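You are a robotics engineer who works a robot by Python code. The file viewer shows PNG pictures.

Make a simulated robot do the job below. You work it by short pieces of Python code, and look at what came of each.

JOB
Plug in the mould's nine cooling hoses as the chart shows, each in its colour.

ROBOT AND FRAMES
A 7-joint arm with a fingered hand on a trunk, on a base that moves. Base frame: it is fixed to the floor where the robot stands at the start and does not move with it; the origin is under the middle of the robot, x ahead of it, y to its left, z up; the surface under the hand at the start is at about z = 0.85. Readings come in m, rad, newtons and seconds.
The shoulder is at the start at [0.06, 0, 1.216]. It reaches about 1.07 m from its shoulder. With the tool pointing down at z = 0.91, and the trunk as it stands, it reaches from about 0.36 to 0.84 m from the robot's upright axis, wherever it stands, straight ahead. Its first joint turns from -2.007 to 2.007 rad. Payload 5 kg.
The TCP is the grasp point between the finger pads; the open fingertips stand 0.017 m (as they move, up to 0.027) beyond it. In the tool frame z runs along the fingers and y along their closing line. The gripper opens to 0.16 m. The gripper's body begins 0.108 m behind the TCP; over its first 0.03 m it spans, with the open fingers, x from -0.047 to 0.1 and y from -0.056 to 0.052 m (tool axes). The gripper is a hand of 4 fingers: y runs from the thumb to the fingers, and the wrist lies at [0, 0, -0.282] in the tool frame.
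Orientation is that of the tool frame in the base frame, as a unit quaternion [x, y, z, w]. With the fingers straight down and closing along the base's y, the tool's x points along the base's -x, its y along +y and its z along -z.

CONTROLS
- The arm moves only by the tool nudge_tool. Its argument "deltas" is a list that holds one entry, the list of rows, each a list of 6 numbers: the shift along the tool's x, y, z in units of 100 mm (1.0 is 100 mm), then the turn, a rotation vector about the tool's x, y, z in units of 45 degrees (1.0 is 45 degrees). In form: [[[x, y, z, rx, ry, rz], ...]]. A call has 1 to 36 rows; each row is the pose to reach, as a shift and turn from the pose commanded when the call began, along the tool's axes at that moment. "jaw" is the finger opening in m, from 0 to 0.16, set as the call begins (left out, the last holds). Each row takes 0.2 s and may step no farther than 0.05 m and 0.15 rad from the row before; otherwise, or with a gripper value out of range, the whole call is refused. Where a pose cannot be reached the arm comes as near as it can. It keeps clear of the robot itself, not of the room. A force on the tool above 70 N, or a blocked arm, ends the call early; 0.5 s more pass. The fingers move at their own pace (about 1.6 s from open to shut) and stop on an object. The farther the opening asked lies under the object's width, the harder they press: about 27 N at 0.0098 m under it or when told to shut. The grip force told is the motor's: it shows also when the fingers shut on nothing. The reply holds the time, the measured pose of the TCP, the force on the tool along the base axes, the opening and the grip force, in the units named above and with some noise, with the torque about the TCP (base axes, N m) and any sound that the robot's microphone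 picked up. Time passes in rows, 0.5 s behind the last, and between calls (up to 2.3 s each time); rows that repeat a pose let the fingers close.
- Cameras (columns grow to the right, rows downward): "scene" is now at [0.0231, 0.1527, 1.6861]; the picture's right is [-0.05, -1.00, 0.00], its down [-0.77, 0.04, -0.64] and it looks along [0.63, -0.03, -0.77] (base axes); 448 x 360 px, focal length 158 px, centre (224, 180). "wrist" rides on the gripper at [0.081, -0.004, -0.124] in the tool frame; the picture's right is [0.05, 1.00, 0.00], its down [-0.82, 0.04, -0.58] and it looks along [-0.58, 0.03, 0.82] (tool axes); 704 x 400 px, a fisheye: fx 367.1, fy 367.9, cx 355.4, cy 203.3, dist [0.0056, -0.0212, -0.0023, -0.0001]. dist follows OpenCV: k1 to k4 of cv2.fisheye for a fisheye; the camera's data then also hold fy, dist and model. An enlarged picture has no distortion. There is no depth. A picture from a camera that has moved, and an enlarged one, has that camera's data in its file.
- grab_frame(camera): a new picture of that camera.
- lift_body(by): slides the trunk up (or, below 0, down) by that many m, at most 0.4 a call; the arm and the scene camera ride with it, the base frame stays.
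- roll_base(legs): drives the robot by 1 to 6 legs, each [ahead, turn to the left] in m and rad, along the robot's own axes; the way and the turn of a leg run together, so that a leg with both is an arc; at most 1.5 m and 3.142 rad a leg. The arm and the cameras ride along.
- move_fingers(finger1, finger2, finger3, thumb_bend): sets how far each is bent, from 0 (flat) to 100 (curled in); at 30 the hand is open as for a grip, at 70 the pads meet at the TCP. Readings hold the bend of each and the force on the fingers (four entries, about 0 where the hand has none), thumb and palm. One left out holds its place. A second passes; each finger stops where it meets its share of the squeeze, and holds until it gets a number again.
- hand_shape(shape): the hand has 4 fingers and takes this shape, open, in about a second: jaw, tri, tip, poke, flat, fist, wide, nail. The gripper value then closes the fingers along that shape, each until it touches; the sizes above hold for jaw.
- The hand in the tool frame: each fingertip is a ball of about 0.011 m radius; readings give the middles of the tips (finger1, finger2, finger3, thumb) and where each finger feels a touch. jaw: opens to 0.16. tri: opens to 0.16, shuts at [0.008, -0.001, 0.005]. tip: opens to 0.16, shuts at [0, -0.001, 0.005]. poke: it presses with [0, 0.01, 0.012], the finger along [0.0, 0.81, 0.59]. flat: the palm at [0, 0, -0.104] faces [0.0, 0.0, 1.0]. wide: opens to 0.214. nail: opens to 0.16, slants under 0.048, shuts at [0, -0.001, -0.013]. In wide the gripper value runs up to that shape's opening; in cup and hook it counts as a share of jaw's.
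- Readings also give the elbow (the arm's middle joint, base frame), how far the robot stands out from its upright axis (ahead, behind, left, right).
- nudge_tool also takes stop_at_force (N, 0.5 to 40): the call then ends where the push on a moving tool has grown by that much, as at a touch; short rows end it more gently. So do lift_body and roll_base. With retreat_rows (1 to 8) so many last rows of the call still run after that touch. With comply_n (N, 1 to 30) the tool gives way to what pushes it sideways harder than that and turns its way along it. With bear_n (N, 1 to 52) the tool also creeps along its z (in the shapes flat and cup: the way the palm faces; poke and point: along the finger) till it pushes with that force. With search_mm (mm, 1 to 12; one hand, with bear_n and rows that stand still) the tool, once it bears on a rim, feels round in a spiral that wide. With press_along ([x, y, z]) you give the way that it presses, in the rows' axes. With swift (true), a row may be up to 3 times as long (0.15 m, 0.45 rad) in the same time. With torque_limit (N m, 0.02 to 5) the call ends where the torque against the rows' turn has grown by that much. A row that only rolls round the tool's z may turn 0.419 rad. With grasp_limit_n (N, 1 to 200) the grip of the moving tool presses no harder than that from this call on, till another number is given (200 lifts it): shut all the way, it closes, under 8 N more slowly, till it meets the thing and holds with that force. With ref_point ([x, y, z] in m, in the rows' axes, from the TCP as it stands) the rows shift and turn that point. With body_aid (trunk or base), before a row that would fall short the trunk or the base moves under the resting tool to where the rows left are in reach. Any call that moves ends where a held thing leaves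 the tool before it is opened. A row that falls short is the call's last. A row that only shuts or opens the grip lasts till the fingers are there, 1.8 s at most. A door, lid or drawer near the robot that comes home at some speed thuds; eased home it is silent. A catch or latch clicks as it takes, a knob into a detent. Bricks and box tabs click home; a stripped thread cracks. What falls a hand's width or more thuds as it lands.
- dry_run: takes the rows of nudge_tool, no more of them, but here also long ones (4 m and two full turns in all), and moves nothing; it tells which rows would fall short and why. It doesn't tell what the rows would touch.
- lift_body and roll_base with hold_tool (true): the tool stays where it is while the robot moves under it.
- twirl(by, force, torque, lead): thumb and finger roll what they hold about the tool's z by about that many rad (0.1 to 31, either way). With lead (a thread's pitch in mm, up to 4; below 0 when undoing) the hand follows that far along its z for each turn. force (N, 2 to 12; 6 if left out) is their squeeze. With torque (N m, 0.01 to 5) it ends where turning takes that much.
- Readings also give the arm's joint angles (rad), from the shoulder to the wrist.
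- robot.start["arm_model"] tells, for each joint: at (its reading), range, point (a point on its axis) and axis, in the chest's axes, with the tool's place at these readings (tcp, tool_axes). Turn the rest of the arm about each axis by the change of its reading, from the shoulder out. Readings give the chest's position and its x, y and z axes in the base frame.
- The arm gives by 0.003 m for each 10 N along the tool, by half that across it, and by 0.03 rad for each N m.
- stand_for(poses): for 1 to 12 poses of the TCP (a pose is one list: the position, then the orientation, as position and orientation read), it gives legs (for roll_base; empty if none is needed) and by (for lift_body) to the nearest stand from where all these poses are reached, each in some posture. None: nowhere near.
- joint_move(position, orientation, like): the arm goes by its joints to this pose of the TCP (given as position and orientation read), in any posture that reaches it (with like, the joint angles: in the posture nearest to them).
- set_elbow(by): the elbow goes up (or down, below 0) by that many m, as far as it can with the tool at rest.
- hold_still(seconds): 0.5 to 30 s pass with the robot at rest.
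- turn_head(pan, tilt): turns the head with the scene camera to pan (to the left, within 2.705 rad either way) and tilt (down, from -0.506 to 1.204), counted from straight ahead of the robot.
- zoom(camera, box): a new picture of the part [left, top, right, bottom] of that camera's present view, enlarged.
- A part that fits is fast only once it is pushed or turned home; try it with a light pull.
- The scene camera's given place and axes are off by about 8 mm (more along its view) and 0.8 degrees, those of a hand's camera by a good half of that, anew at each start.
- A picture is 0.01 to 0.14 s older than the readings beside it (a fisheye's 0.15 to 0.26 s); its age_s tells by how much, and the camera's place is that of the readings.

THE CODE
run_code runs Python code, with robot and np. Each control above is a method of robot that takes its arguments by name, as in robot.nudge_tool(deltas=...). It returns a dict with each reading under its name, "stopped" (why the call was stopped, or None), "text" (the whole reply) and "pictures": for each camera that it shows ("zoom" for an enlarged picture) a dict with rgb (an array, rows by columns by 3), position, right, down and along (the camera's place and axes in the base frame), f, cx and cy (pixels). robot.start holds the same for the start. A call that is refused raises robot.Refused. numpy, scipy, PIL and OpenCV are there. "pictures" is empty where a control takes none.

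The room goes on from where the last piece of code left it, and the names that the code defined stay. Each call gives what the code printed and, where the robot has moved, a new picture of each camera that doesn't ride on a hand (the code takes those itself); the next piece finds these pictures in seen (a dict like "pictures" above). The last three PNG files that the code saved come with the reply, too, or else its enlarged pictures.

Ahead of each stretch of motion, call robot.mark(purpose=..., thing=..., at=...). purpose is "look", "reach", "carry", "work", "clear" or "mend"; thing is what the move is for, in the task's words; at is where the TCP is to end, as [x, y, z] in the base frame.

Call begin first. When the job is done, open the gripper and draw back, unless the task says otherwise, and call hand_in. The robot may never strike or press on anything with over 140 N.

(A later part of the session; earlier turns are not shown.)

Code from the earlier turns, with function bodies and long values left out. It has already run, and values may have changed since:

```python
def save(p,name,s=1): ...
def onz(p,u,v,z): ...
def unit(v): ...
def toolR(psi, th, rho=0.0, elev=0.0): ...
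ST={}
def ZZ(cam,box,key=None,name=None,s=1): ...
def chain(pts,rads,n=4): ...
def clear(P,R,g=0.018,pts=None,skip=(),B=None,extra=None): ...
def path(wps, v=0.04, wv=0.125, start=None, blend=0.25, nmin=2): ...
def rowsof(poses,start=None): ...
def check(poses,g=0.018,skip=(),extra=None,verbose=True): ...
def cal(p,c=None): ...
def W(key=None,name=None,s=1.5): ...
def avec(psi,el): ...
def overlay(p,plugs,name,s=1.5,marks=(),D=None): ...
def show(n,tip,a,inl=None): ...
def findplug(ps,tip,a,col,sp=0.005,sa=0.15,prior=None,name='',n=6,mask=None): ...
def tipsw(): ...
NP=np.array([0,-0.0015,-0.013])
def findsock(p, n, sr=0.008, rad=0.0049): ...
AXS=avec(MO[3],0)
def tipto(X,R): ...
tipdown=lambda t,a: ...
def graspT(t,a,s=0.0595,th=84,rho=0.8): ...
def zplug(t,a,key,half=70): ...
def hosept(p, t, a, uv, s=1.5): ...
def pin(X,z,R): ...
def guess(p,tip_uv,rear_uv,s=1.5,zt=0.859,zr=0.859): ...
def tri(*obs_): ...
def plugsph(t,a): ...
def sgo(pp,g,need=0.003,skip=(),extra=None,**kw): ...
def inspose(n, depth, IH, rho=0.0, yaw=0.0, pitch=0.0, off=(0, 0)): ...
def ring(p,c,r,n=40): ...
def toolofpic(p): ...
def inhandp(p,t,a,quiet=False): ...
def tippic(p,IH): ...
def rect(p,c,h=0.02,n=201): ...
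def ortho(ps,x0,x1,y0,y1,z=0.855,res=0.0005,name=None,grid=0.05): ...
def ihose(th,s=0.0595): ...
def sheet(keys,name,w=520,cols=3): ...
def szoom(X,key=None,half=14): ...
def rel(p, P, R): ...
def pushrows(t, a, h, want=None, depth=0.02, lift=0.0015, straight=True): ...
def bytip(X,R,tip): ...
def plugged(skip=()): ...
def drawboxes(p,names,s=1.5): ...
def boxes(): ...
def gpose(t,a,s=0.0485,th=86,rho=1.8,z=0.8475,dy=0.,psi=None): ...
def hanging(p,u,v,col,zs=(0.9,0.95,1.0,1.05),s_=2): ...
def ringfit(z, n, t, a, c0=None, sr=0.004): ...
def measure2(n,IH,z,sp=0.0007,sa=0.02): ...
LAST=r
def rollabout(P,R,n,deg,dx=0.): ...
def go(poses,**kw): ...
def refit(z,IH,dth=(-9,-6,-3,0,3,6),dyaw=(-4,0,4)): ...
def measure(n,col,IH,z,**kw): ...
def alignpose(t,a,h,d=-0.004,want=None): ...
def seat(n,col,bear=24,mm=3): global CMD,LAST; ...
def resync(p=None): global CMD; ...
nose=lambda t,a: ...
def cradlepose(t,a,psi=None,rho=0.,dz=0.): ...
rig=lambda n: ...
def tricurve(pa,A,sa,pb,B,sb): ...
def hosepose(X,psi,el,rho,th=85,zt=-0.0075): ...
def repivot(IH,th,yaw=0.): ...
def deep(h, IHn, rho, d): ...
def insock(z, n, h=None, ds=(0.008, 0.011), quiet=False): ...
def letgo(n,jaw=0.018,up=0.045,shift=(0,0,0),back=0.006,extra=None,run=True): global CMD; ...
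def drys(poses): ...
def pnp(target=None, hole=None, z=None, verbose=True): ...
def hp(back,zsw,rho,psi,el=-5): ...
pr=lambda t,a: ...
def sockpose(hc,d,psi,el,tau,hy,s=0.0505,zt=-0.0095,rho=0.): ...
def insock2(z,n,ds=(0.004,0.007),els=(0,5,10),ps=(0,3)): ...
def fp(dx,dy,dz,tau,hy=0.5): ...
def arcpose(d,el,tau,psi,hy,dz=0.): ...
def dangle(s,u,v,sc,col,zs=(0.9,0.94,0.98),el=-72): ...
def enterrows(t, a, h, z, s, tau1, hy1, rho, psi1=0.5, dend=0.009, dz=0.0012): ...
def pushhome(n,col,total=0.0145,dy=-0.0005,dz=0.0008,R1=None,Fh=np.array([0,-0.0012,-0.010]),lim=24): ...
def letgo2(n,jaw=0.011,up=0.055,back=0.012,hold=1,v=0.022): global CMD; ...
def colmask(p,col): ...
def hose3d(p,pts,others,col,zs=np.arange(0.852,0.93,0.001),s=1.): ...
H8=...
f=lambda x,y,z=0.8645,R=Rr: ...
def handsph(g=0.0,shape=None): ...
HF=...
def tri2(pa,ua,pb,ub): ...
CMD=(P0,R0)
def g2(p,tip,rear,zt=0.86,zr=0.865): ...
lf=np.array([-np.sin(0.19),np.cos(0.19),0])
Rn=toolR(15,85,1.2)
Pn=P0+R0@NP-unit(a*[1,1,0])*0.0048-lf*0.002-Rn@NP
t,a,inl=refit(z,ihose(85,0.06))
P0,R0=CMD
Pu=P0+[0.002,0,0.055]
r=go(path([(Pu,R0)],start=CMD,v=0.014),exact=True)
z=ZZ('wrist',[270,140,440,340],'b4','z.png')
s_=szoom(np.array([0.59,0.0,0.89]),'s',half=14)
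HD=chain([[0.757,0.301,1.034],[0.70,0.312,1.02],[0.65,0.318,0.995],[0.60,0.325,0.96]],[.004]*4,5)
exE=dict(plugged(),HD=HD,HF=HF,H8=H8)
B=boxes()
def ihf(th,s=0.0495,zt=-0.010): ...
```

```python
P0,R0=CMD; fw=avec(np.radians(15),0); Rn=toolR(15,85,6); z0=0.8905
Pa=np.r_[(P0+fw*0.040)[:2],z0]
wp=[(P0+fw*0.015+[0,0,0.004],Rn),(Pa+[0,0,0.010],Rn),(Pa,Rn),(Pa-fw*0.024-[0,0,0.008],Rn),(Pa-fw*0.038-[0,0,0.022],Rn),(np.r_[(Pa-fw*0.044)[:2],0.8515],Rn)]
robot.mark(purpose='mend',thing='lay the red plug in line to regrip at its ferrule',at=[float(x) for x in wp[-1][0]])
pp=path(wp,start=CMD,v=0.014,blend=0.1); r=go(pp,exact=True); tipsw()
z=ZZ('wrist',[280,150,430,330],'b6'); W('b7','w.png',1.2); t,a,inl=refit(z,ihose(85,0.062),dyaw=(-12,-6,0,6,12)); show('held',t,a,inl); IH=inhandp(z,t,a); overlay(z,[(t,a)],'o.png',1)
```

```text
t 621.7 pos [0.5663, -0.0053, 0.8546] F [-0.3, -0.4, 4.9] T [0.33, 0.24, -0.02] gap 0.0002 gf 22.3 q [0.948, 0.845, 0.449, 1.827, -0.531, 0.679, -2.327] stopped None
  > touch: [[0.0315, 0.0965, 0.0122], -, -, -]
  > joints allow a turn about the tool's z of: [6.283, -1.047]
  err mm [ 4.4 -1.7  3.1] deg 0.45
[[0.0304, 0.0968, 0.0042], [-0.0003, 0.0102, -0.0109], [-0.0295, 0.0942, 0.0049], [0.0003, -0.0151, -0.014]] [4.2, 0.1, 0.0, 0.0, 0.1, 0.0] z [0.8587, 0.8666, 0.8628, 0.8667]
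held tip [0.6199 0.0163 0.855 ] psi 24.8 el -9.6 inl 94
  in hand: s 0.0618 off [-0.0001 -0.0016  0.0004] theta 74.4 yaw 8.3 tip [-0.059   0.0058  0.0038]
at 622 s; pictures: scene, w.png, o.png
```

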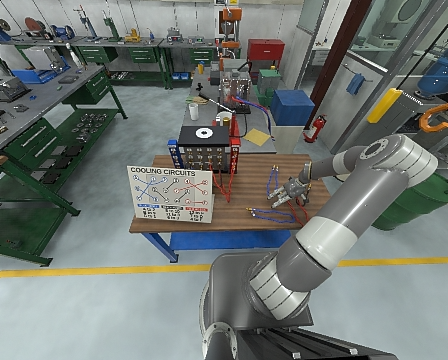

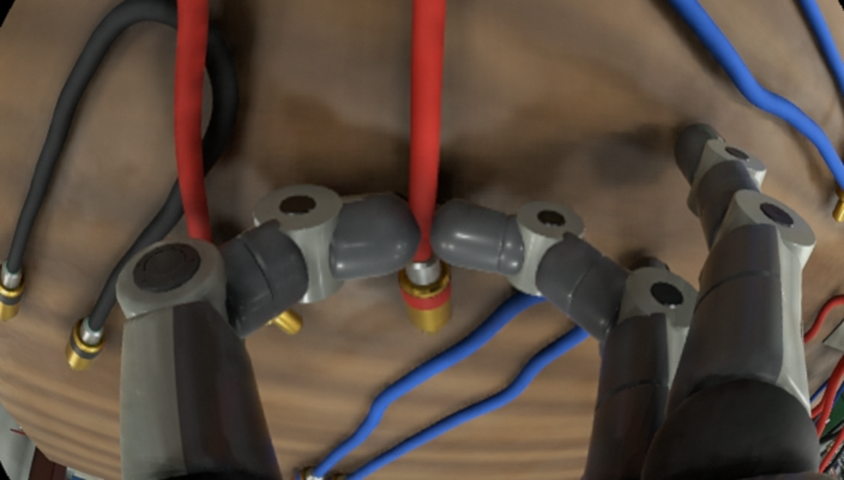

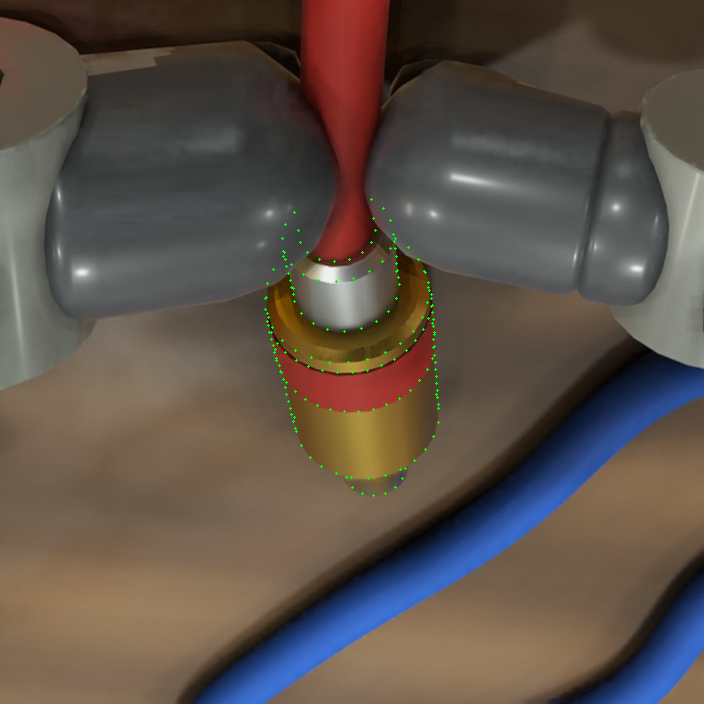

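```python
P0,R0=CMD; Rn=toolR(21,85,1.4); fw=avec(np.radians(22),0); Pn=P0+R0@NP+fw*0.0040-Rn@NP; Pn[2]=0.8460
robot.mark(purpose='reach',thing='ferrule of the red plug',at=[float(x) for x in Pn])
r=go([(P0,R0),((P0+Pn)/2,Rn),(Pn,Rn)],exact=True,jaw=0.013); tipsw()
z=ZZ('wrist',[280,150,430,330],'b8'); t,a=findplug([z],t+[0,0,0.003],unit(a*[1,1,0]),'red',name='R3s',sp=0.002); IH=inhandp(z,t,a); overlay(z,[(t,a)],'o.png',0.9)
```

```text
t 624.3 pos [0.5701, -0.0035, 0.8486] F [-0.7, 0.2, 3.6] T [-0.03, -0.01, -0.01] gap 0.0151 gf 6.9 q [0.885, 0.82, 0.403, 1.876, -0.593, 0.572, -2.286] stopped None
  > touch: [-, [0.0055, 0.0095, -0.0016], -, [0.002, -0.0185, -0.0035]]
  > joints allow a turn about the tool's z of: [6.283, -1.047]
  err mm [ 4.4 -0.5  2.6] deg 0.35
[[0.0303, 0.1245, -0.0147], [-0.0001, 0.0171, -0.0119], [-0.0307, 0.1262, -0.0154], [-0.0001, -0.0179, -0.0154]] [0.0, 1.0, 0.1, 0.0, 2.7, 0.1] z [0.8629, 0.8608, 0.8689, 0.8636]
R3s tip [0.6231 0.0178 0.8585] psi 23.0 el -0.0 inl (118, 479)
  in hand: s 0.0595 off [ 0.0002 -0.0011  0.0028] theta 84.9 yaw 1.9 tip [-0.059  -0.0005 -0.005 ]
at 624 s; pictures: scene, o.png
```

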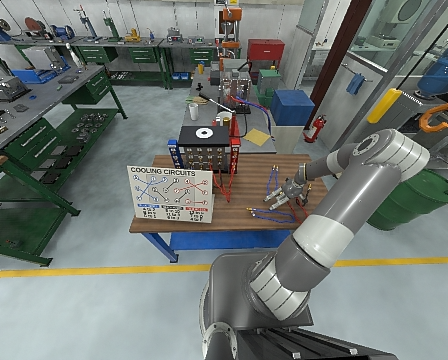

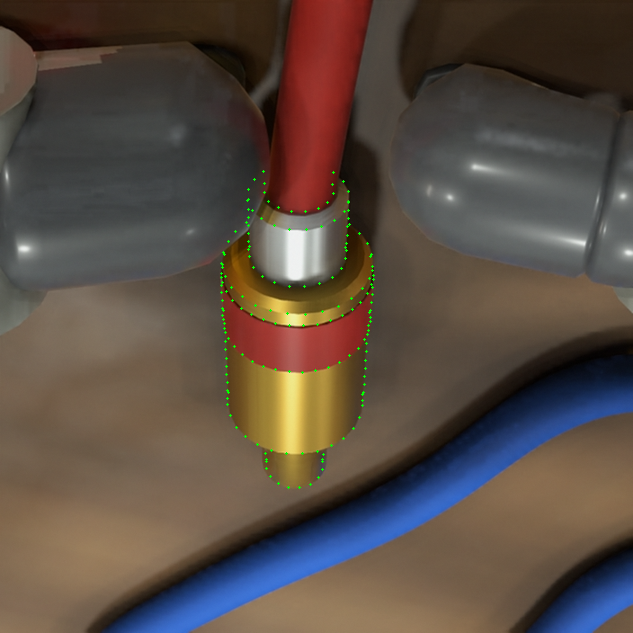

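```python
P0,R0=CMD; Pn=P0+fw*0.0016
r=go([(Pn,R0)]*4,exact=True,jaw=0.0); tipsw()
z=ZZ('wrist',[280,150,430,330],'b9'); t,a,inl=refit(z,IH,dth=(-3,0,3),dyaw=(-3,0,3)); show('held',t,a,inl); IH=inhandp(z,t,a)
robot.mark(purpose='carry',thing='last red hose to socket E',at=[0.747,0.29,0.974])
r=go(path([(Pn+[0,0,0.04],R0)],start=CMD,v=0.012),exact=True); tipsw()
z=ZZ('wrist',[280,150,430,330],'b10'); t,a,inl=refit(z,IH,dth=(-20,-12,-6,0,6),dyaw=(-3,3)); show('held',t,a,inl); IH=inhandp(z,t,a); overlay(z,[(t,a)],'o.png',1)
```

```text
t 625.6 pos [0.5706, -0.0002, 0.85] F [-1.6, 2.6, 7.8] T [0.72, 0.32, 0.08] gap 0.0014 gf 27.1 q [0.899, 0.831, 0.422, 1.857, -0.585, 0.607, -2.316] stopped None
  > mean force: [-1.33, 1.76, 5.17]
  > touch: [[0.0308, 0.1148, 0.0012], [-0.0074, 0.0034, -0.0123], [-0.0304, 0.1078, 0.0056], [-0.0085, -0.0058, -0.0123]]
  > joints allow a turn about the tool's z of: [6.283, -1.047]
  err mm [3.5 2.2 4. ] deg 1.04
[[0.0304, 0.1166, -0.0077], [-0.0007, 0.0089, -0.0141], [-0.0295, 0.1074, -0.0022], [0.0002, -0.0116, -0.0149]] [3.7, 0.2, 3.5, 0.0, 0.8, 0.1] z [0.8599, 0.8645, 0.8594, 0.8643]
held tip [0.6249 0.0161 0.8578] psi 17.8 el -3.0 inl 87
  in hand: s 0.0592 off [-0.      0.002   0.0009] theta 82.0 yaw -3.5 tip [-0.0585 -0.0031 -0.0039]
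t 627.1 pos [0.571, -0.0036, 0.8867] F [-0.4, -0.1, -0.8] T [0.01, 0.01, 0.0] gap 0.0002 gf 27.2 q [0.916, 0.747, 0.449, 1.885, -0.578, 0.653, -2.332] stopped None
  > touch: [-, [-0.0068, 0.0048, -0.0094], -, [-0.0082, -0.0048, -0.0095]]
  > joints allow a turn about the tool's z of: [6.283, -0.873]
  err mm [ 3.9 -1.2  0.7] deg 0.26
[[0.0294, 0.0943, 0.0045], [0.0003, 0.0103, -0.0123], [-0.0297, 0.0938, 0.0055], [-0.0001, -0.012, -0.0137]] [0.1, 0.3, 0.1, 0.0, 0.5, 0.0] z [0.8817, 0.8991, 0.8859, 0.9001]
held tip [0.626  0.0151 0.8886] psi 17.7 el -9.4 inl 54
  in hand: s 0.0606 off [0.0002 0.0021 0.0014] theta 75.5 yaw -3.5 tip [-0.0583 -0.0032  0.0036]
at 627 s; pictures: scene, o.png
```

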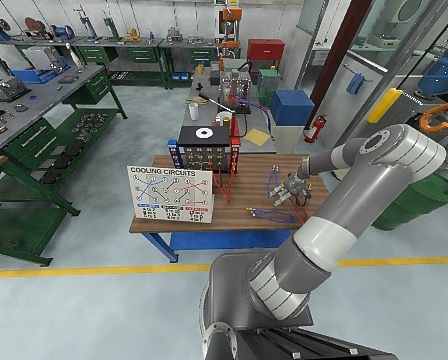

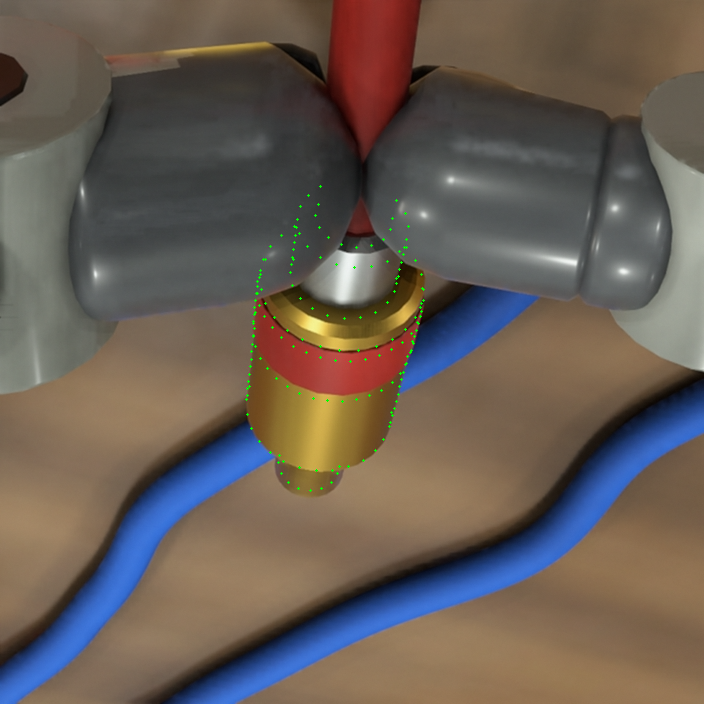

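```python
res=[refit(z,(IH[0]+np.array([dx,0,dz]),IH[1]),dth=(0,3,6),dyaw=(0,)) for dz in(-0.002,0,0.002) for dx in(0,-0.0015)]; res.sort(key=lambda o:-o[2]); t,a,inl=res[0]; show('held',t,a,inl); IH=inhandp(z,t,a)
IHe=ihf(76,0.0605); GE=inspose('E',-0.03,IHe,84,2); GE1=inspose('E',0.0135,IHe,84,2); print(GE[0],clear(*GE1,0.003,extra=exE)[:4])
def hp(x,y,z,psi,el,rho): return (np.array([x,y,z]),toolR(psi,80,rho,el))
for name,wp in dict(A=[hp(0.575,-0.01,1.05,15,12,3),hp(0.61,0.0,1.2,10,25,5),hp(0.65,0.02,1.33,5,30,10),hp(0.70,0.14,1.33,0,30,20),hp(0.62,0.19,1.22,0,25,45),hp(0.59,0.23,1.10,0,15,70),hp(0.63,0.27,1.0,0,5,84),GE,GE1]).items():
    r=robot.dry_run(deltas=[rowsof(wp)]); print(name,r['text'][:500]); check(path(wp,start=CMD),0.003,extra=exE)
```

```text
held tip [0.626  0.0149 0.89  ] psi 17.4 el -6.3 inl 91
  in hand: s 0.0602 off [0.0005 0.0022 0.0034] theta 78.6 yaw -3.8 tip [-0.0584 -0.0033  0.0023]
[0.7066 0.3105 0.971 ] [(0.0031, 'f3', 'pD'), (0.0064, 'f2', 'HD'), (0.0065, 'f2', 'pD'), (0.0067, 'th', 'pF')]
A every row is in reach
fingertips at the last pose, as now bent (base frame): [[0.72, 0.333, 1.062], [0.747, 0.301, 0.982], [0.778, 0.319, 1.066], [0.748, 0.296, 0.96]]
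30 rows; ik err 0.0001 q [ 0.92  1.46  0.89  1.39  0.24  1.23 -2.67] 
  clear: [(0.0031, ('f3', 'pD'), 29), (0.0051, ('f2', 'HD'), 28), (0.0065, ('f2', 'pD'), 29), (0.0067, ('th', 'pF'), 29), (0.0081, ('th', 'HF'), 29), (0.0089, ('f3', 'HD'), 28)]
at 627 s; pictures: scene
```

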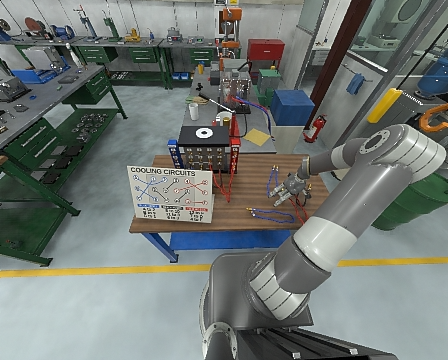

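```python
wp=[hp(0.575,-0.012,1.03,18,12,3),hp(0.60,-0.015,1.2,12,25,5),hp(0.635,-0.005,1.34,5,32,8)]
robot.mark(purpose='carry',thing='last red hose to socket E',at=[0.747,0.30,0.974])
pp=path(wp,start=CMD,v=0.03); drys(pp); r=sgo(pp,0.003,0.005,skip=('table',),exact=True)
z=ZZ('wrist',[280,150,430,330],'c1'); t,a,inl=refit(z,IH,dth=(-6,0,6,12,20,30),dyaw=(0,4)); show('held',t,a,inl); IH=inhandp(z,t,a); overlay(z,[(t,a)],'o.png',0.8)
s_=ZZ('scene',[220,90,370,240],'s'); save(s_,'s.png',2.2)
```

```text
dry: every row is in reach
17 rows; ik err 0.0002 q [ 1.84  0.24  1.28  1.69  0.13  1.1  -2.78] 
  clear: [(0.2592, ('f3', 'pD'), 5), (0.2598, ('f3', 'pF'), 1), (0.2753, ('f3', 'postR'), 7), (0.2981, ('palm', 'pD'), 0), (0.3014, ('f1', 'pD'), 7), (0.3073, ('f2', 'pF'), 0)]
t 631.0 pos [0.6394, -0.0045, 1.3415] F [-0.2, 0.4, -1.5] T [0.0, -0.05, 0.01] gap 0.0002 gf 27.0 q [1.803, 0.241, 1.244, 1.674, 0.129, 1.103, -2.779] stopped None
  > touch: [-, [-0.007, 0.004, -0.0093], -, [-0.0086, -0.0051, -0.0099]]
  > joints allow a turn about the tool's z of: [5.934, -0.873]
  err mm [4.4 0.5 1.5] deg 0.17
held tip [ 0.6832 -0.0064  1.378 ] psi -0.2 el 29.8 inl 81
  in hand: s 0.0601 off [0.0004 0.0024 0.0029] theta 78.4 yaw -5.0 tip [-0.0583 -0.0043  0.0019]
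at 634 s; pictures: scene, o.png, s.png
```

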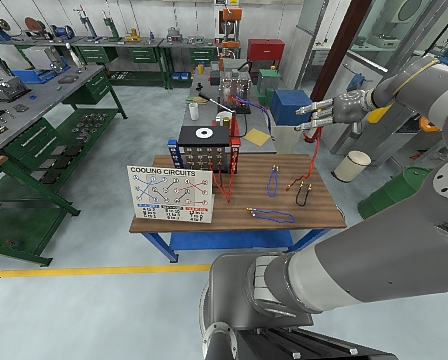

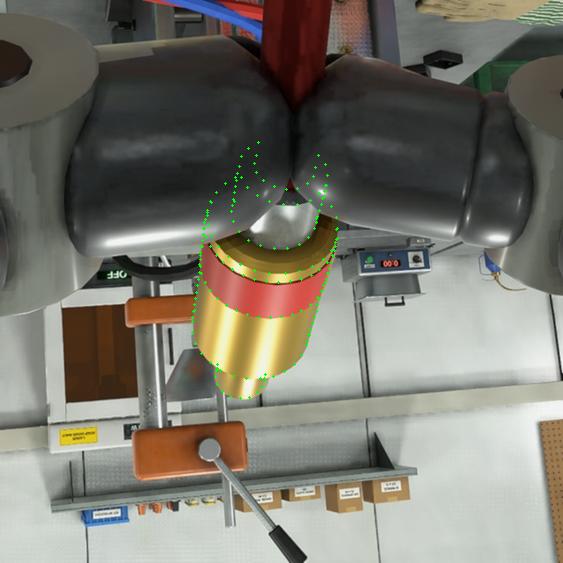

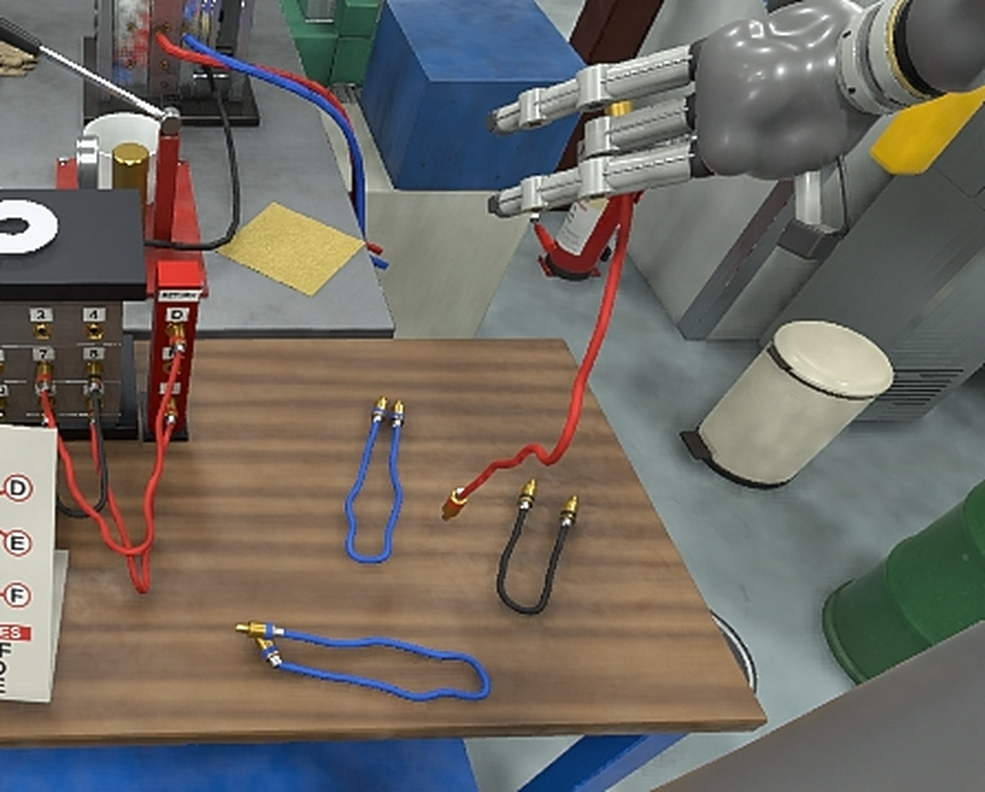

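```python
tf,af,inl=dangle(s_,452,505,2.2,'red',zs=(0.89,0.92,0.95),el=-80); print(tf-np.array(LAST['position']))
sK=szoom(np.array([0.63,-0.15,0.86]),'sK',half=17); sB2=szoom(np.array([0.73,0.02,0.86]),'sB2',half=20); sB3=szoom(np.array([0.47,0.12,0.86]),'sB3',half=22)
ortho([sK,sB2,sB3,s_],0.38,0.92,-0.32,0.40,name='or.png',res=0.0006)
```

```text
free tip [ 0.647  -0.0308  0.8624] psi 0.0 el -80.0 inl 0
free tip [ 0.6425 -0.026   0.8624] psi 85.9 el -80.0 inl 0
free tip [ 0.6425 -0.0357  0.8624] psi -85.9 el -80.0 inl 0
[ 0.0076 -0.0263 -0.4791]
at 640 s; pictures: o.png, or.png
```

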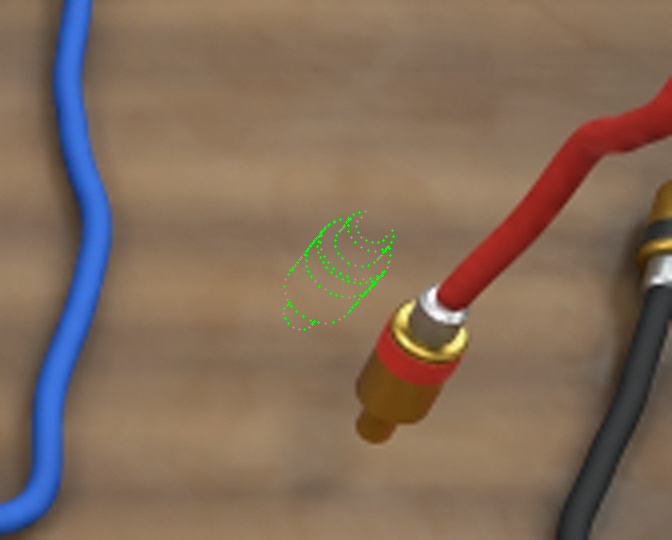

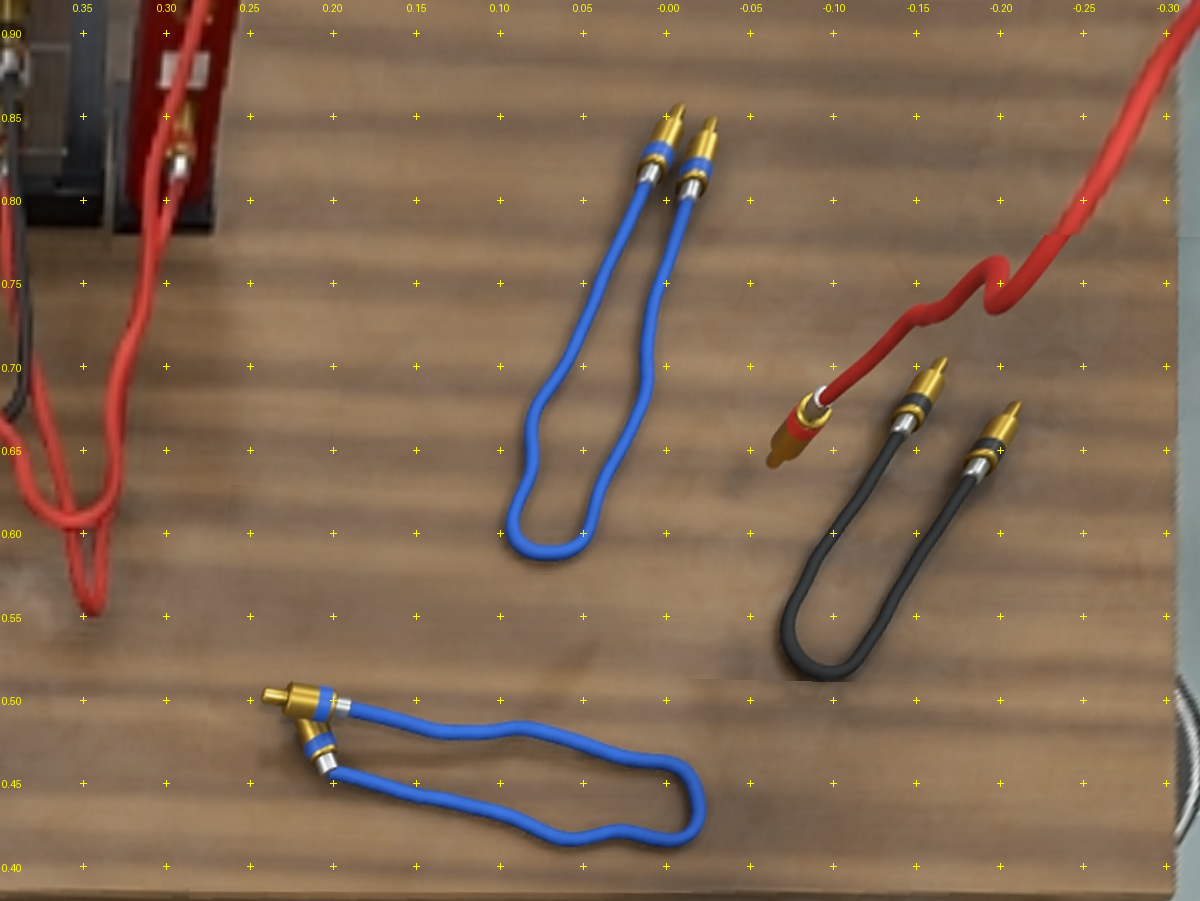

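```python
wp=[hp(0.68,0.07,1.352,3,32,10),hp(0.742,0.18,1.35,0,32,14),hp(0.742,0.187,1.318,0,32,16),hp(0.70,0.197,1.285,0,30,22),hp(0.645,0.21,1.225,0,26,32),hp(0.61,0.22,1.14,0,18,48)]
robot.mark(purpose='carry',thing='last red hose to socket E',at=[0.747,0.30,0.974])
pp=path(wp,start=CMD,v=0.02); drys(pp); r=sgo(pp,0.003,0.01,extra=dict(HD=HD),exact=True)
s_=szoom(np.array([0.66,0.2,0.95]),'s',half=42); save(s_,'s.png',2.2); W('c2','w.png',1.2)
```

```text
dry: every row is in reach
26 rows; ik err 0.0002 q [ 1.5   0.69  1.21  2.04  0.21  0.93 -2.61] 
  clear: [(0.1526, ('f1', 'chart'), 25), (0.1694, ('th', 'HD'), 25), (0.1764, ('f2', 'HD'), 25), (0.1779, ('f3', 'chart'), 25), (0.1803, ('th', 'pD'), 25), (0.1886, ('f2', 'pD'), 25)]
t 646.0 pos [0.614, 0.2198, 1.1407] F [0.2, -0.6, 0.7] T [0.0, -0.01, 0.03] gap 0.0002 gf 26.9 q [1.494, 0.712, 1.211, 2.021, 0.178, 0.932, -2.585] stopped None
  > touch: [-, [-0.0074, 0.004, -0.0097], -, [-0.0078, -0.0046, -0.0097]]
  > joints allow a turn about the tool's z of: [6.283, -1.396]
  err mm [ 4.  -0.2  0.7] deg 0.60
at 646 s; pictures: scene, s.png, w.png
```

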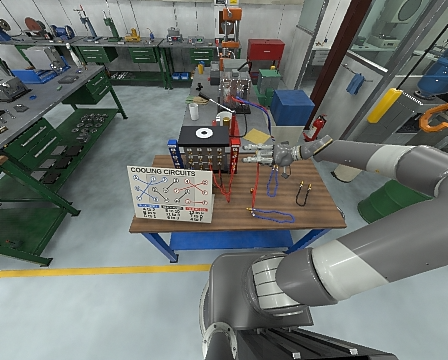

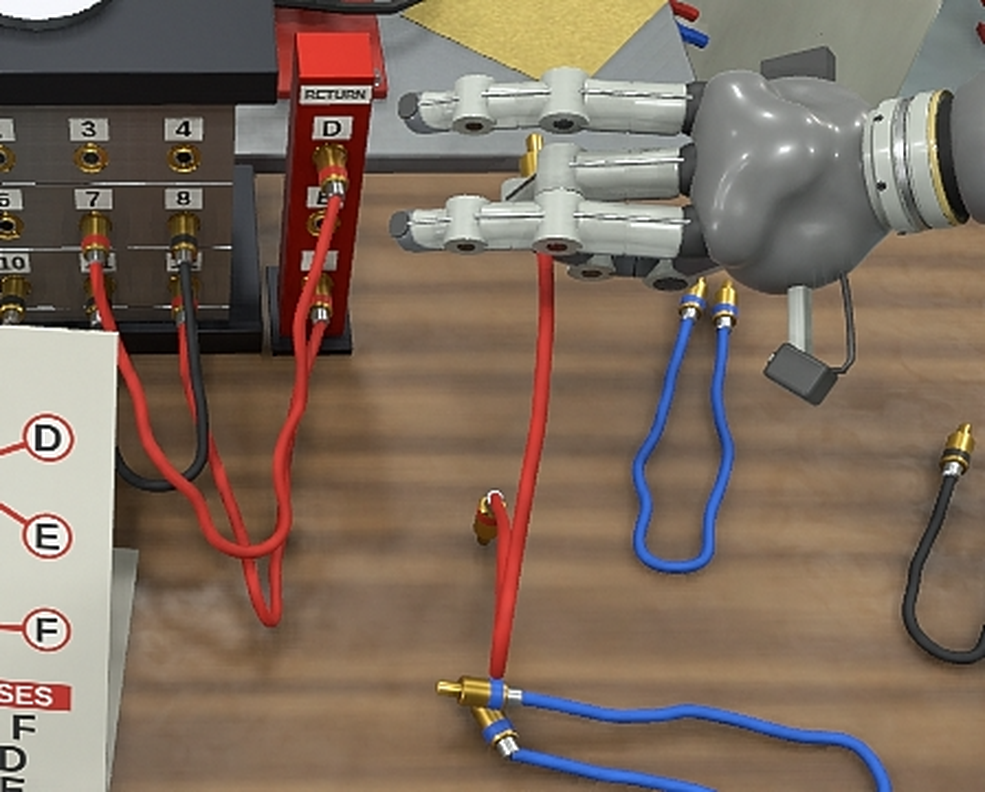

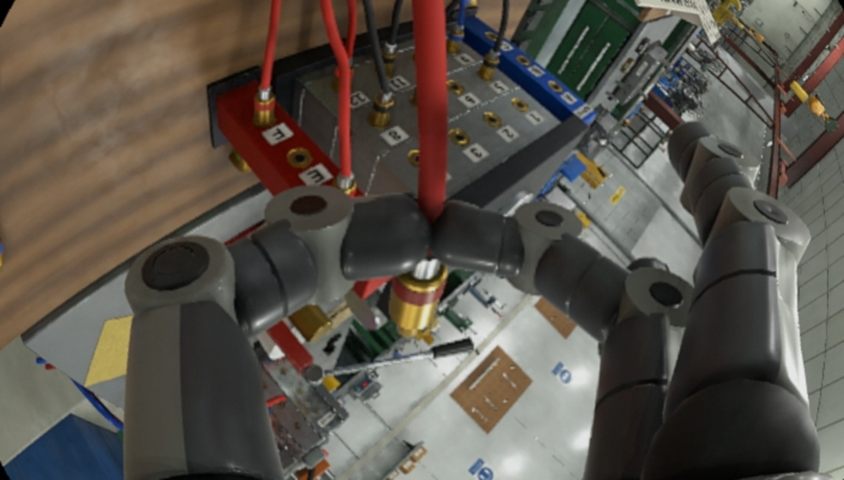

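```python
tf,af,inl=dangle(ST['s'],486,520,2.2,'red',zs=(0.875,0.89,0.91),el=-70); print(tf-np.array(LAST['position']),tf-af*0.052)
z=ZZ('wrist',[280,150,430,330],'c3'); t,a,inl=refit(z,IH,dth=(-6,0,6),dyaw=(-4,0,4)); show('held',t,a,inl); IH=inhandp(z,t,a)
```

```text
free tip [0.5759 0.2118 0.9415] psi -19.3 el -54.5 inl 68
free tip [0.5943 0.204  0.8886] psi -20.5 el -74.9 inl 53
free tip [0.5949 0.2038 0.8879] psi -20.4 el -74.9 inl 53
[-0.0381 -0.008  -0.1992] [0.5474 0.2218 0.9839]
held tip [0.6665 0.2102 1.1605] psi -2.4 el 12.9 inl 80
  in hand: s 0.0597 off [0.0003 0.0024 0.0026] theta 78.5 yaw -5.8 tip [-0.0579 -0.0051  0.0014]
at 646 s; pictures: o.png
```

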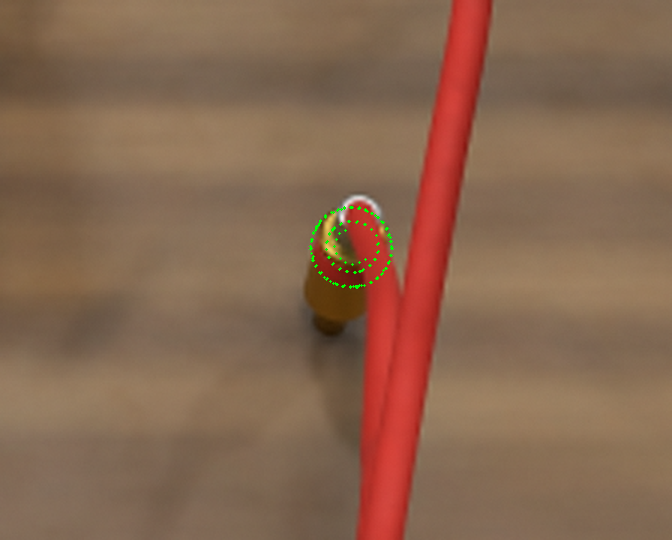

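```python
wp=[hp(0.66,0.125,1.20,0,18,52),hp(0.68,0.115,1.13,0,14,60),hp(0.68,0.14,1.05,0,8,72),hp(0.69,0.19,0.995,0,3,82),hp(0.70,0.225,0.975,0,0,84)]
robot.mark(purpose='carry',thing='last red hose to socket E',at=[0.747,0.30,0.974])
pp=path(wp,start=CMD,v=0.022); drys(pp); r=sgo(pp,0.003,0.01,extra=dict(HD=HD,HF=HF),exact=True)
s_=szoom(np.array([0.66,0.2,0.92]),'s',half=36); save(s_,'s.png',2.2); W('c4','w.png',1.2)
z=ZZ('wrist',[280,150,430,330],'c5'); t,a,inl=refit(z,IH,dth=(-6,0,6),dyaw=(-4,0,4)); show('held',t,a,inl); IH=inhandp(z,t,a)
```

```text
dry: every row is in reach
20 rows; ik err 0.0001 q [ 1.07  1.47  0.91  1.36 -0.02  1.45 -2.62] 
  clear: [(0.0528, ('th', 'table'), 19), (0.0622, ('f3', 'pD'), 19), (0.066, ('f3', 'HD'), 19), (0.0682, ('f3', 'postR'), 19), (0.0735, ('f1', 'HD'), 19), (0.0818, ('palm', 'table'), 19)]
t 650.6 pos [0.703, 0.2246, 0.9766] F [-0.1, 0.4, 0.1] T [-0.02, 0.0, -0.03] gap 0.0002 gf 27.1 q [1.066, 1.477, 0.925, 1.344, -0.035, 1.459, -2.609] stopped None
  > touch: [-, [-0.0086, 0.0034, -0.0086], -, [-0.0087, -0.0056, -0.0113]]
  > joints allow a turn about the tool's z of: [6.283, -0.873]
  err mm [ 3.  -0.4  1.6] deg 0.23
held tip [0.7604 0.215  0.972 ] psi -0.4 el -5.6 inl 79
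  in hand: s 0.0599 off [0.0002 0.0025 0.0027] theta 79.9 yaw -5.7 tip [-0.0585 -0.005   0.0002]
at 651 s; pictures: scene, s.png, w.png
```

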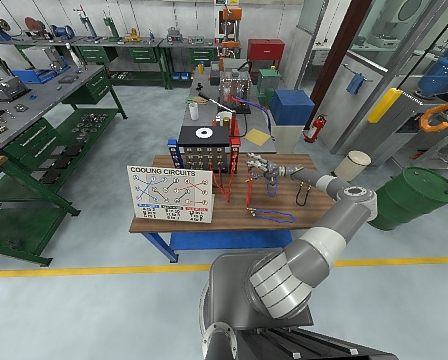

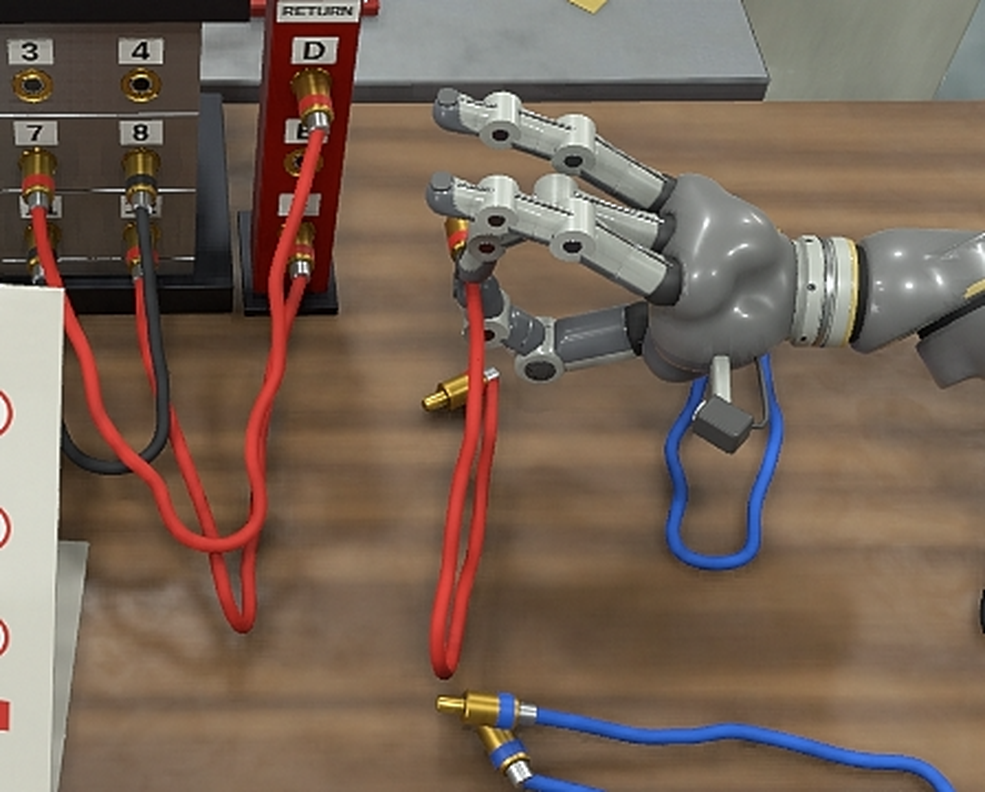

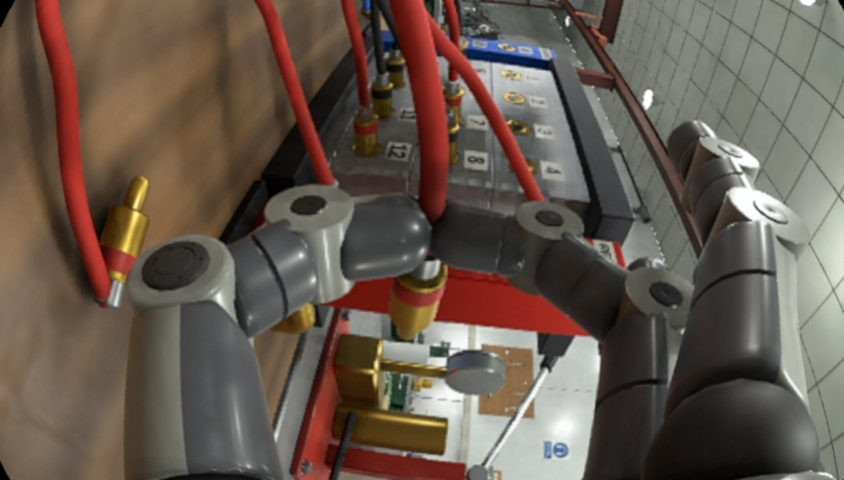

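```python
wp=[hp(0.69,0.19,1.10,0,10,76),hp(0.675,0.11,1.25,0,20,66)]
robot.mark(purpose='mend',thing='lay the free red end where it can be picked',at=[0.675,0.11,1.25])
pp=path(wp,start=CMD,v=0.03); drys(pp); r=sgo(pp,0.003,0.01,extra=dict(HD=HD,HF=HF),exact=True)
s_=szoom(np.array([0.66,0.15,0.90]),'s',half=22); save(s_,'s.png',2.0)
```

```text
dry: every row is in reach
12 rows; ik err 0.0001 q [ 1.36  0.98  1.17  1.43 -0.08  1.58 -2.65] 
  clear: [(0.0658, ('th', 'table'), 0), (0.071, ('f3', 'pD'), 0), (0.0715, ('f3', 'postR'), 0), (0.0748, ('f3', 'HD'), 0), (0.0827, ('f1', 'HD'), 0), (0.0883, ('f2', 'HD'), 0)]
t 654.1 pos [0.6786, 0.1086, 1.2522] F [0.1, -0.3, -1.1] T [0.0, -0.05, -0.02] gap 0.0002 gf 26.8 q [1.351, 0.991, 1.171, 1.414, -0.091, 1.58, -2.651] stopped None
  > touch: [-, [-0.008, 0.0038, -0.0091], -, [-0.008, -0.0046, -0.0112]]
  > joints allow a turn about the tool's z of: [6.283, -0.873]
  err mm [ 3.6 -1.4  2.2] deg 0.51
at 655 s; pictures: scene, s.png
```

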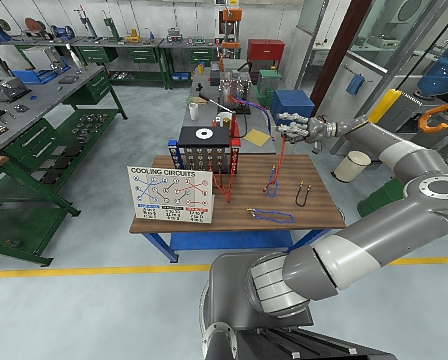

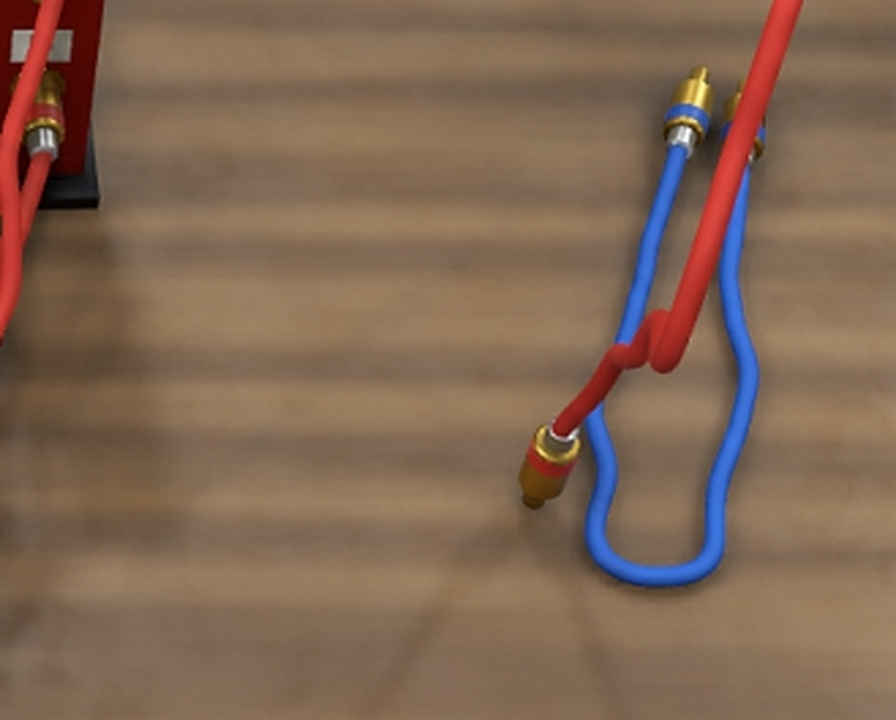

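```python
q=cal(ST['s']); print('nose',onz(q,532/2,503/2,0.853))
wp=[hp(0.715,0.125,1.25,0,20,68),hp(0.69,0.15,1.17,0,14,74),hp(0.665,0.19,1.08,0,7,80),hp(0.665,0.235,0.995,0,2,84)]
robot.mark(purpose='carry',thing='last red hose to socket E',at=[0.747,0.30,0.974])
pp=path(wp,start=CMD,v=0.022); drys(pp); r=sgo(pp,0.003,0.01,extra=dict(HD=HD,HF=HF),exact=True)
s_=szoom(np.array([0.66,0.2,0.90]),'s',half=28); save(s_,'s.png',2.0)
```

```text
nose [0.6244 0.1136 0.853 ]
dry: every row is in reach
17 rows; ik err 0.0001 q [ 1.16  1.43  0.94  1.52 -0.    1.37 -2.64] 
  clear: [(0.0725, ('th', 'table'), 16), (0.078, ('f2', 'HD'), 16), (0.0803, ('f3', 'pD'), 16), (0.0814, ('f3', 'HD'), 16), (0.0825, ('th', 'HD'), 16), (0.0941, ('f1', 'HD'), 16)]
t 658.9 pos [0.6678, 0.2338, 0.9947] F [-0.3, 0.6, -0.7] T [0.01, -0.03, 0.0] gap 0.0002 gf 27.0 q [1.157, 1.419, 0.944, 1.522, 0.0, 1.372, -2.63] stopped None
  > touch: [-, [-0.0083, 0.0046, -0.0086], -, [-0.0077, -0.0047, -0.0109]]
  > joints allow a turn about the tool's z of: [6.283, -0.873]
  err mm [ 2.8 -1.2 -0.3] deg 0.41
at 659 s; pictures: scene, s.png
```

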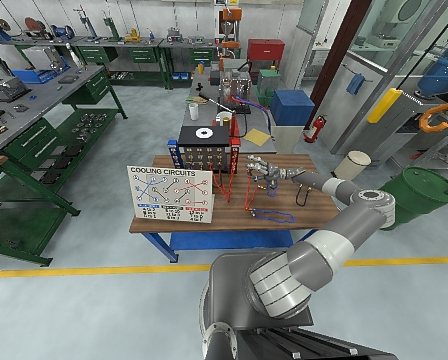

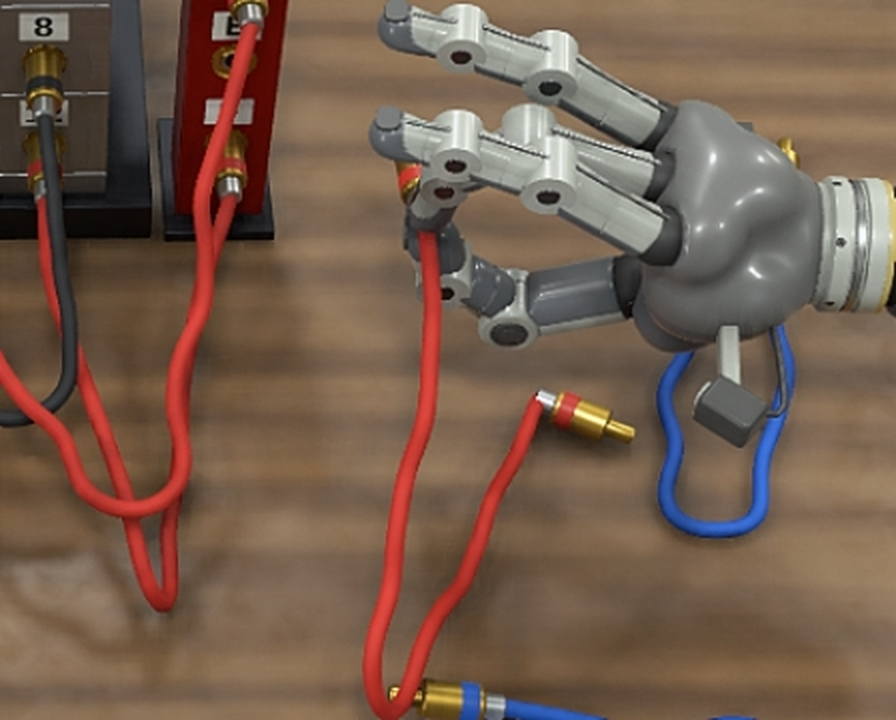

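```python
z=ZZ('wrist',[280,150,430,330],'c6'); t,a,inl=refit(z,IH,dth=(-4,0,4),dyaw=(-3,0,3)); show('held',t,a,inl); IH=inhandp(z,t,a)
for rho in (78,81,84,87,90):
    for yw in (-3,0):
        P,R=inspose('E',0.0135,IH,rho,yw); print(rho,yw,clear(P,R,0.003,B=B,extra=exE)[:4],clear(P,R,0.012,B=B,extra=exE)[:2])
```

```text
held tip [0.7247 0.224  0.9942] psi -0.5 el -3.6 inl 77
  in hand: s 0.0600 off [0.0002 0.0023 0.0026] theta 80.1 yaw -5.5 tip [-0.0586 -0.0049 -0.0001]
78 -3 [(-0.0017, 'f2', 'HD'), (-0.0014, 'f2', 'pD'), (0.0041, 'f3', 'pD'), (0.0047, 'f3', 'top')] [(-0.005, 'f2', 'pD'), (-0.0045, 'f2', 'HD')]
78 0 [(0.0015, 'f2', 'HD'), (0.0018, 'f2', 'pD'), (0.0025, 'f3', 'pD'), (0.0092, 'f3', 'top')] [(-0.0019, 'f2', 'pD'), (-0.0016, 'f2', 'HD')]
81 -3 [(0.0006, 'f2', 'HD'), (0.0006, 'f2', 'pD'), (0.0046, 'f3', 'pD'), (0.0073, 'f3', 'top')] [(-0.0028, 'f2', 'HD'), (-0.0026, 'f2', 'pD')]
81 0 [(0.0031, 'f3', 'pD'), (0.0035, 'f2', 'HD'), (0.0037, 'f2', 'pD'), (0.0085, 'th', 'pF')] [(0.0002, 'f2', 'pD'), (0.0007, 'f2', 'HD')]
84 -3 [(0.0027, 'f2', 'HD'), (0.0029, 'f2', 'pD'), (0.0056, 'f3', 'pD'), (0.0096, 'f3', 'postR')] [(-0.0014, 'f2', 'HD'), (-0.0, 'f2', 'pD')]
84 0 [(0.0042, 'f3', 'pD'), (0.0057, 'f2', 'HD'), (0.0057, 'f2', 'pD'), (0.0071, 'th', 'pF')] [(0.0019, 'f2', 'HD'), (0.0025, 'f2', 'pD')]
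87 -3 [(0.0041, 'f2', 'HD'), (0.0053, 'f2', 'pD'), (0.0071, 'f3', 'pD'), (0.0087, 'th', 'pF')] [(0.0003, 'f2', 'HD'), (0.0016, 'f2', 'pD')]
87 0 [(0.0058, 'f3', 'pD'), (0.0058, 'th', 'pF'), (0.0067, 'th', 'HF'), (0.0072, 'f2', 'HD')] [(0.002, 'th', 'pF'), (0.0028, 'th', 'HF')]
90 -3 [(0.0057, 'f2', 'HD'), (0.0066, 'th', 'pF'), (0.0071, 'f2', 'pD'), (0.0079, 'th', 'HF')] [(0.0022, 'f2', 'HD'), (0.0032, 'f2', 'pD')]
90 0 [(0.0043, 'th', 'pF'), (0.0051, 'th', 'HF'), (0.0078, 'f3', 'pD'), (0.0086, 'f2', 'HD')] [(0.0007, 'th', 'pF'), (0.0014, 'th', 'HF')]
at 659 s; pictures: 1141_zoom.png
```

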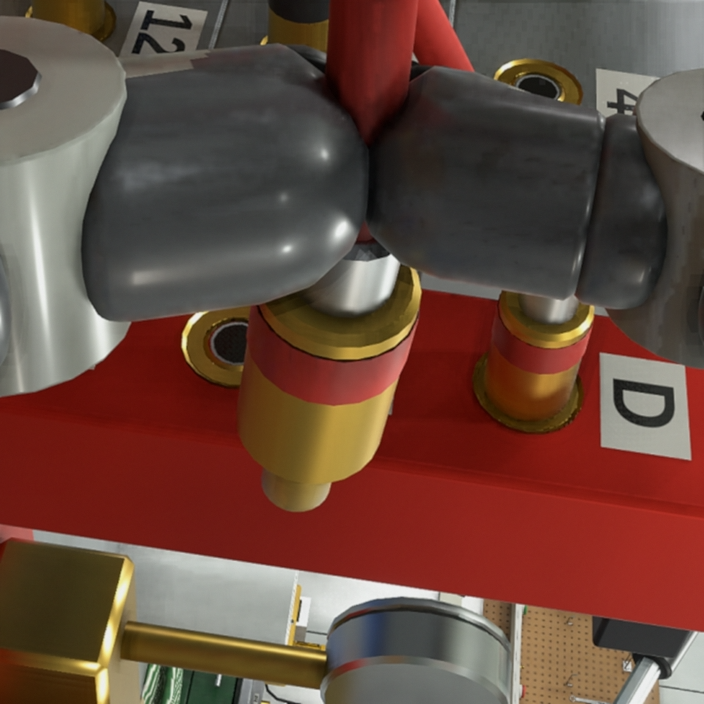

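```python
G=inspose('E',-0.017,IH,87,0); G=(G[0]-[0.003,-0.001,0],G[1])
robot.mark(purpose='carry',thing='red plug to socket E',at=[float(x) for x in G[0]])
pp=path([(G[0]+[-0.012,-0.045,0.0],G[1]),G],start=CMD,v=0.016); drys(pp); r=sgo(pp,0.003,-0.003,extra=dict(HD=HD,HF=HF),exact=True)
if r:
    tipsw(); z=ZZ('wrist',[280,150,430,330],'e1'); ZLAST=z; t,a,h,IH=measure('E','red',IH,z,dth=(-4,0,4),dyaw=(-3,0,3)); s_=szoom(np.array([0.70,0.24,0.92]),'s',half=26); save(s_,'s.png',2.0)
```

```text
dry: every row is in reach
8 rows; ik err 0.0002 q [ 1.    1.56  0.99  1.42  0.06  1.28 -2.67] 
  clear: [(0.0043, ('f2', 'HD'), 7), (0.0118, ('f3', 'pD'), 7), (0.0163, ('f3', 'HD'), 7), (0.0168, ('th', 'pF'), 7), (0.0196, ('th', 'HF'), 7), (0.0252, ('f2', 'pD'), 7)]
t 661.1 pos [0.7203, 0.313, 0.9733] F [-0.2, -0.1, -0.9] T [0.01, -0.08, -0.01] gap 0.0002 gf 27.3 q [0.995, 1.56, 0.998, 1.403, 0.045, 1.29, -2.656] stopped None
  > touch: [-, [-0.0085, 0.0043, -0.0086], -, [-0.0076, -0.0048, -0.0107]]
  > joints allow a turn about the tool's z of: [6.283, -0.698]
  err mm [3.5 0.8 0.5] deg 0.35
[[0.0294, 0.0943, 0.0045], [0.0003, 0.0103, -0.0123], [-0.0297, 0.0938, 0.0055], [0.0003, -0.0111, -0.0147]] [0.0, 0.6, 0.0, 0.0, 1.6, 0.1] z [1.0639, 0.9839, 1.0694, 0.9627]
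held tip [0.7773 0.3027 0.9753] psi -0.1 el 0.1 inl 76
  in hand: s 0.0604 off [0.0003 0.0025 0.0029] theta 80.2 yaw -5.4 tip [-0.059  -0.0047  0.0001]
  hole off [0.7 1.3] ring [0.8 1.2] r 5.0 sc 0.87  tip-hole mm [-17.4   1.2   0.1]
at 661 s; pictures: scene, o.png, s.png
```

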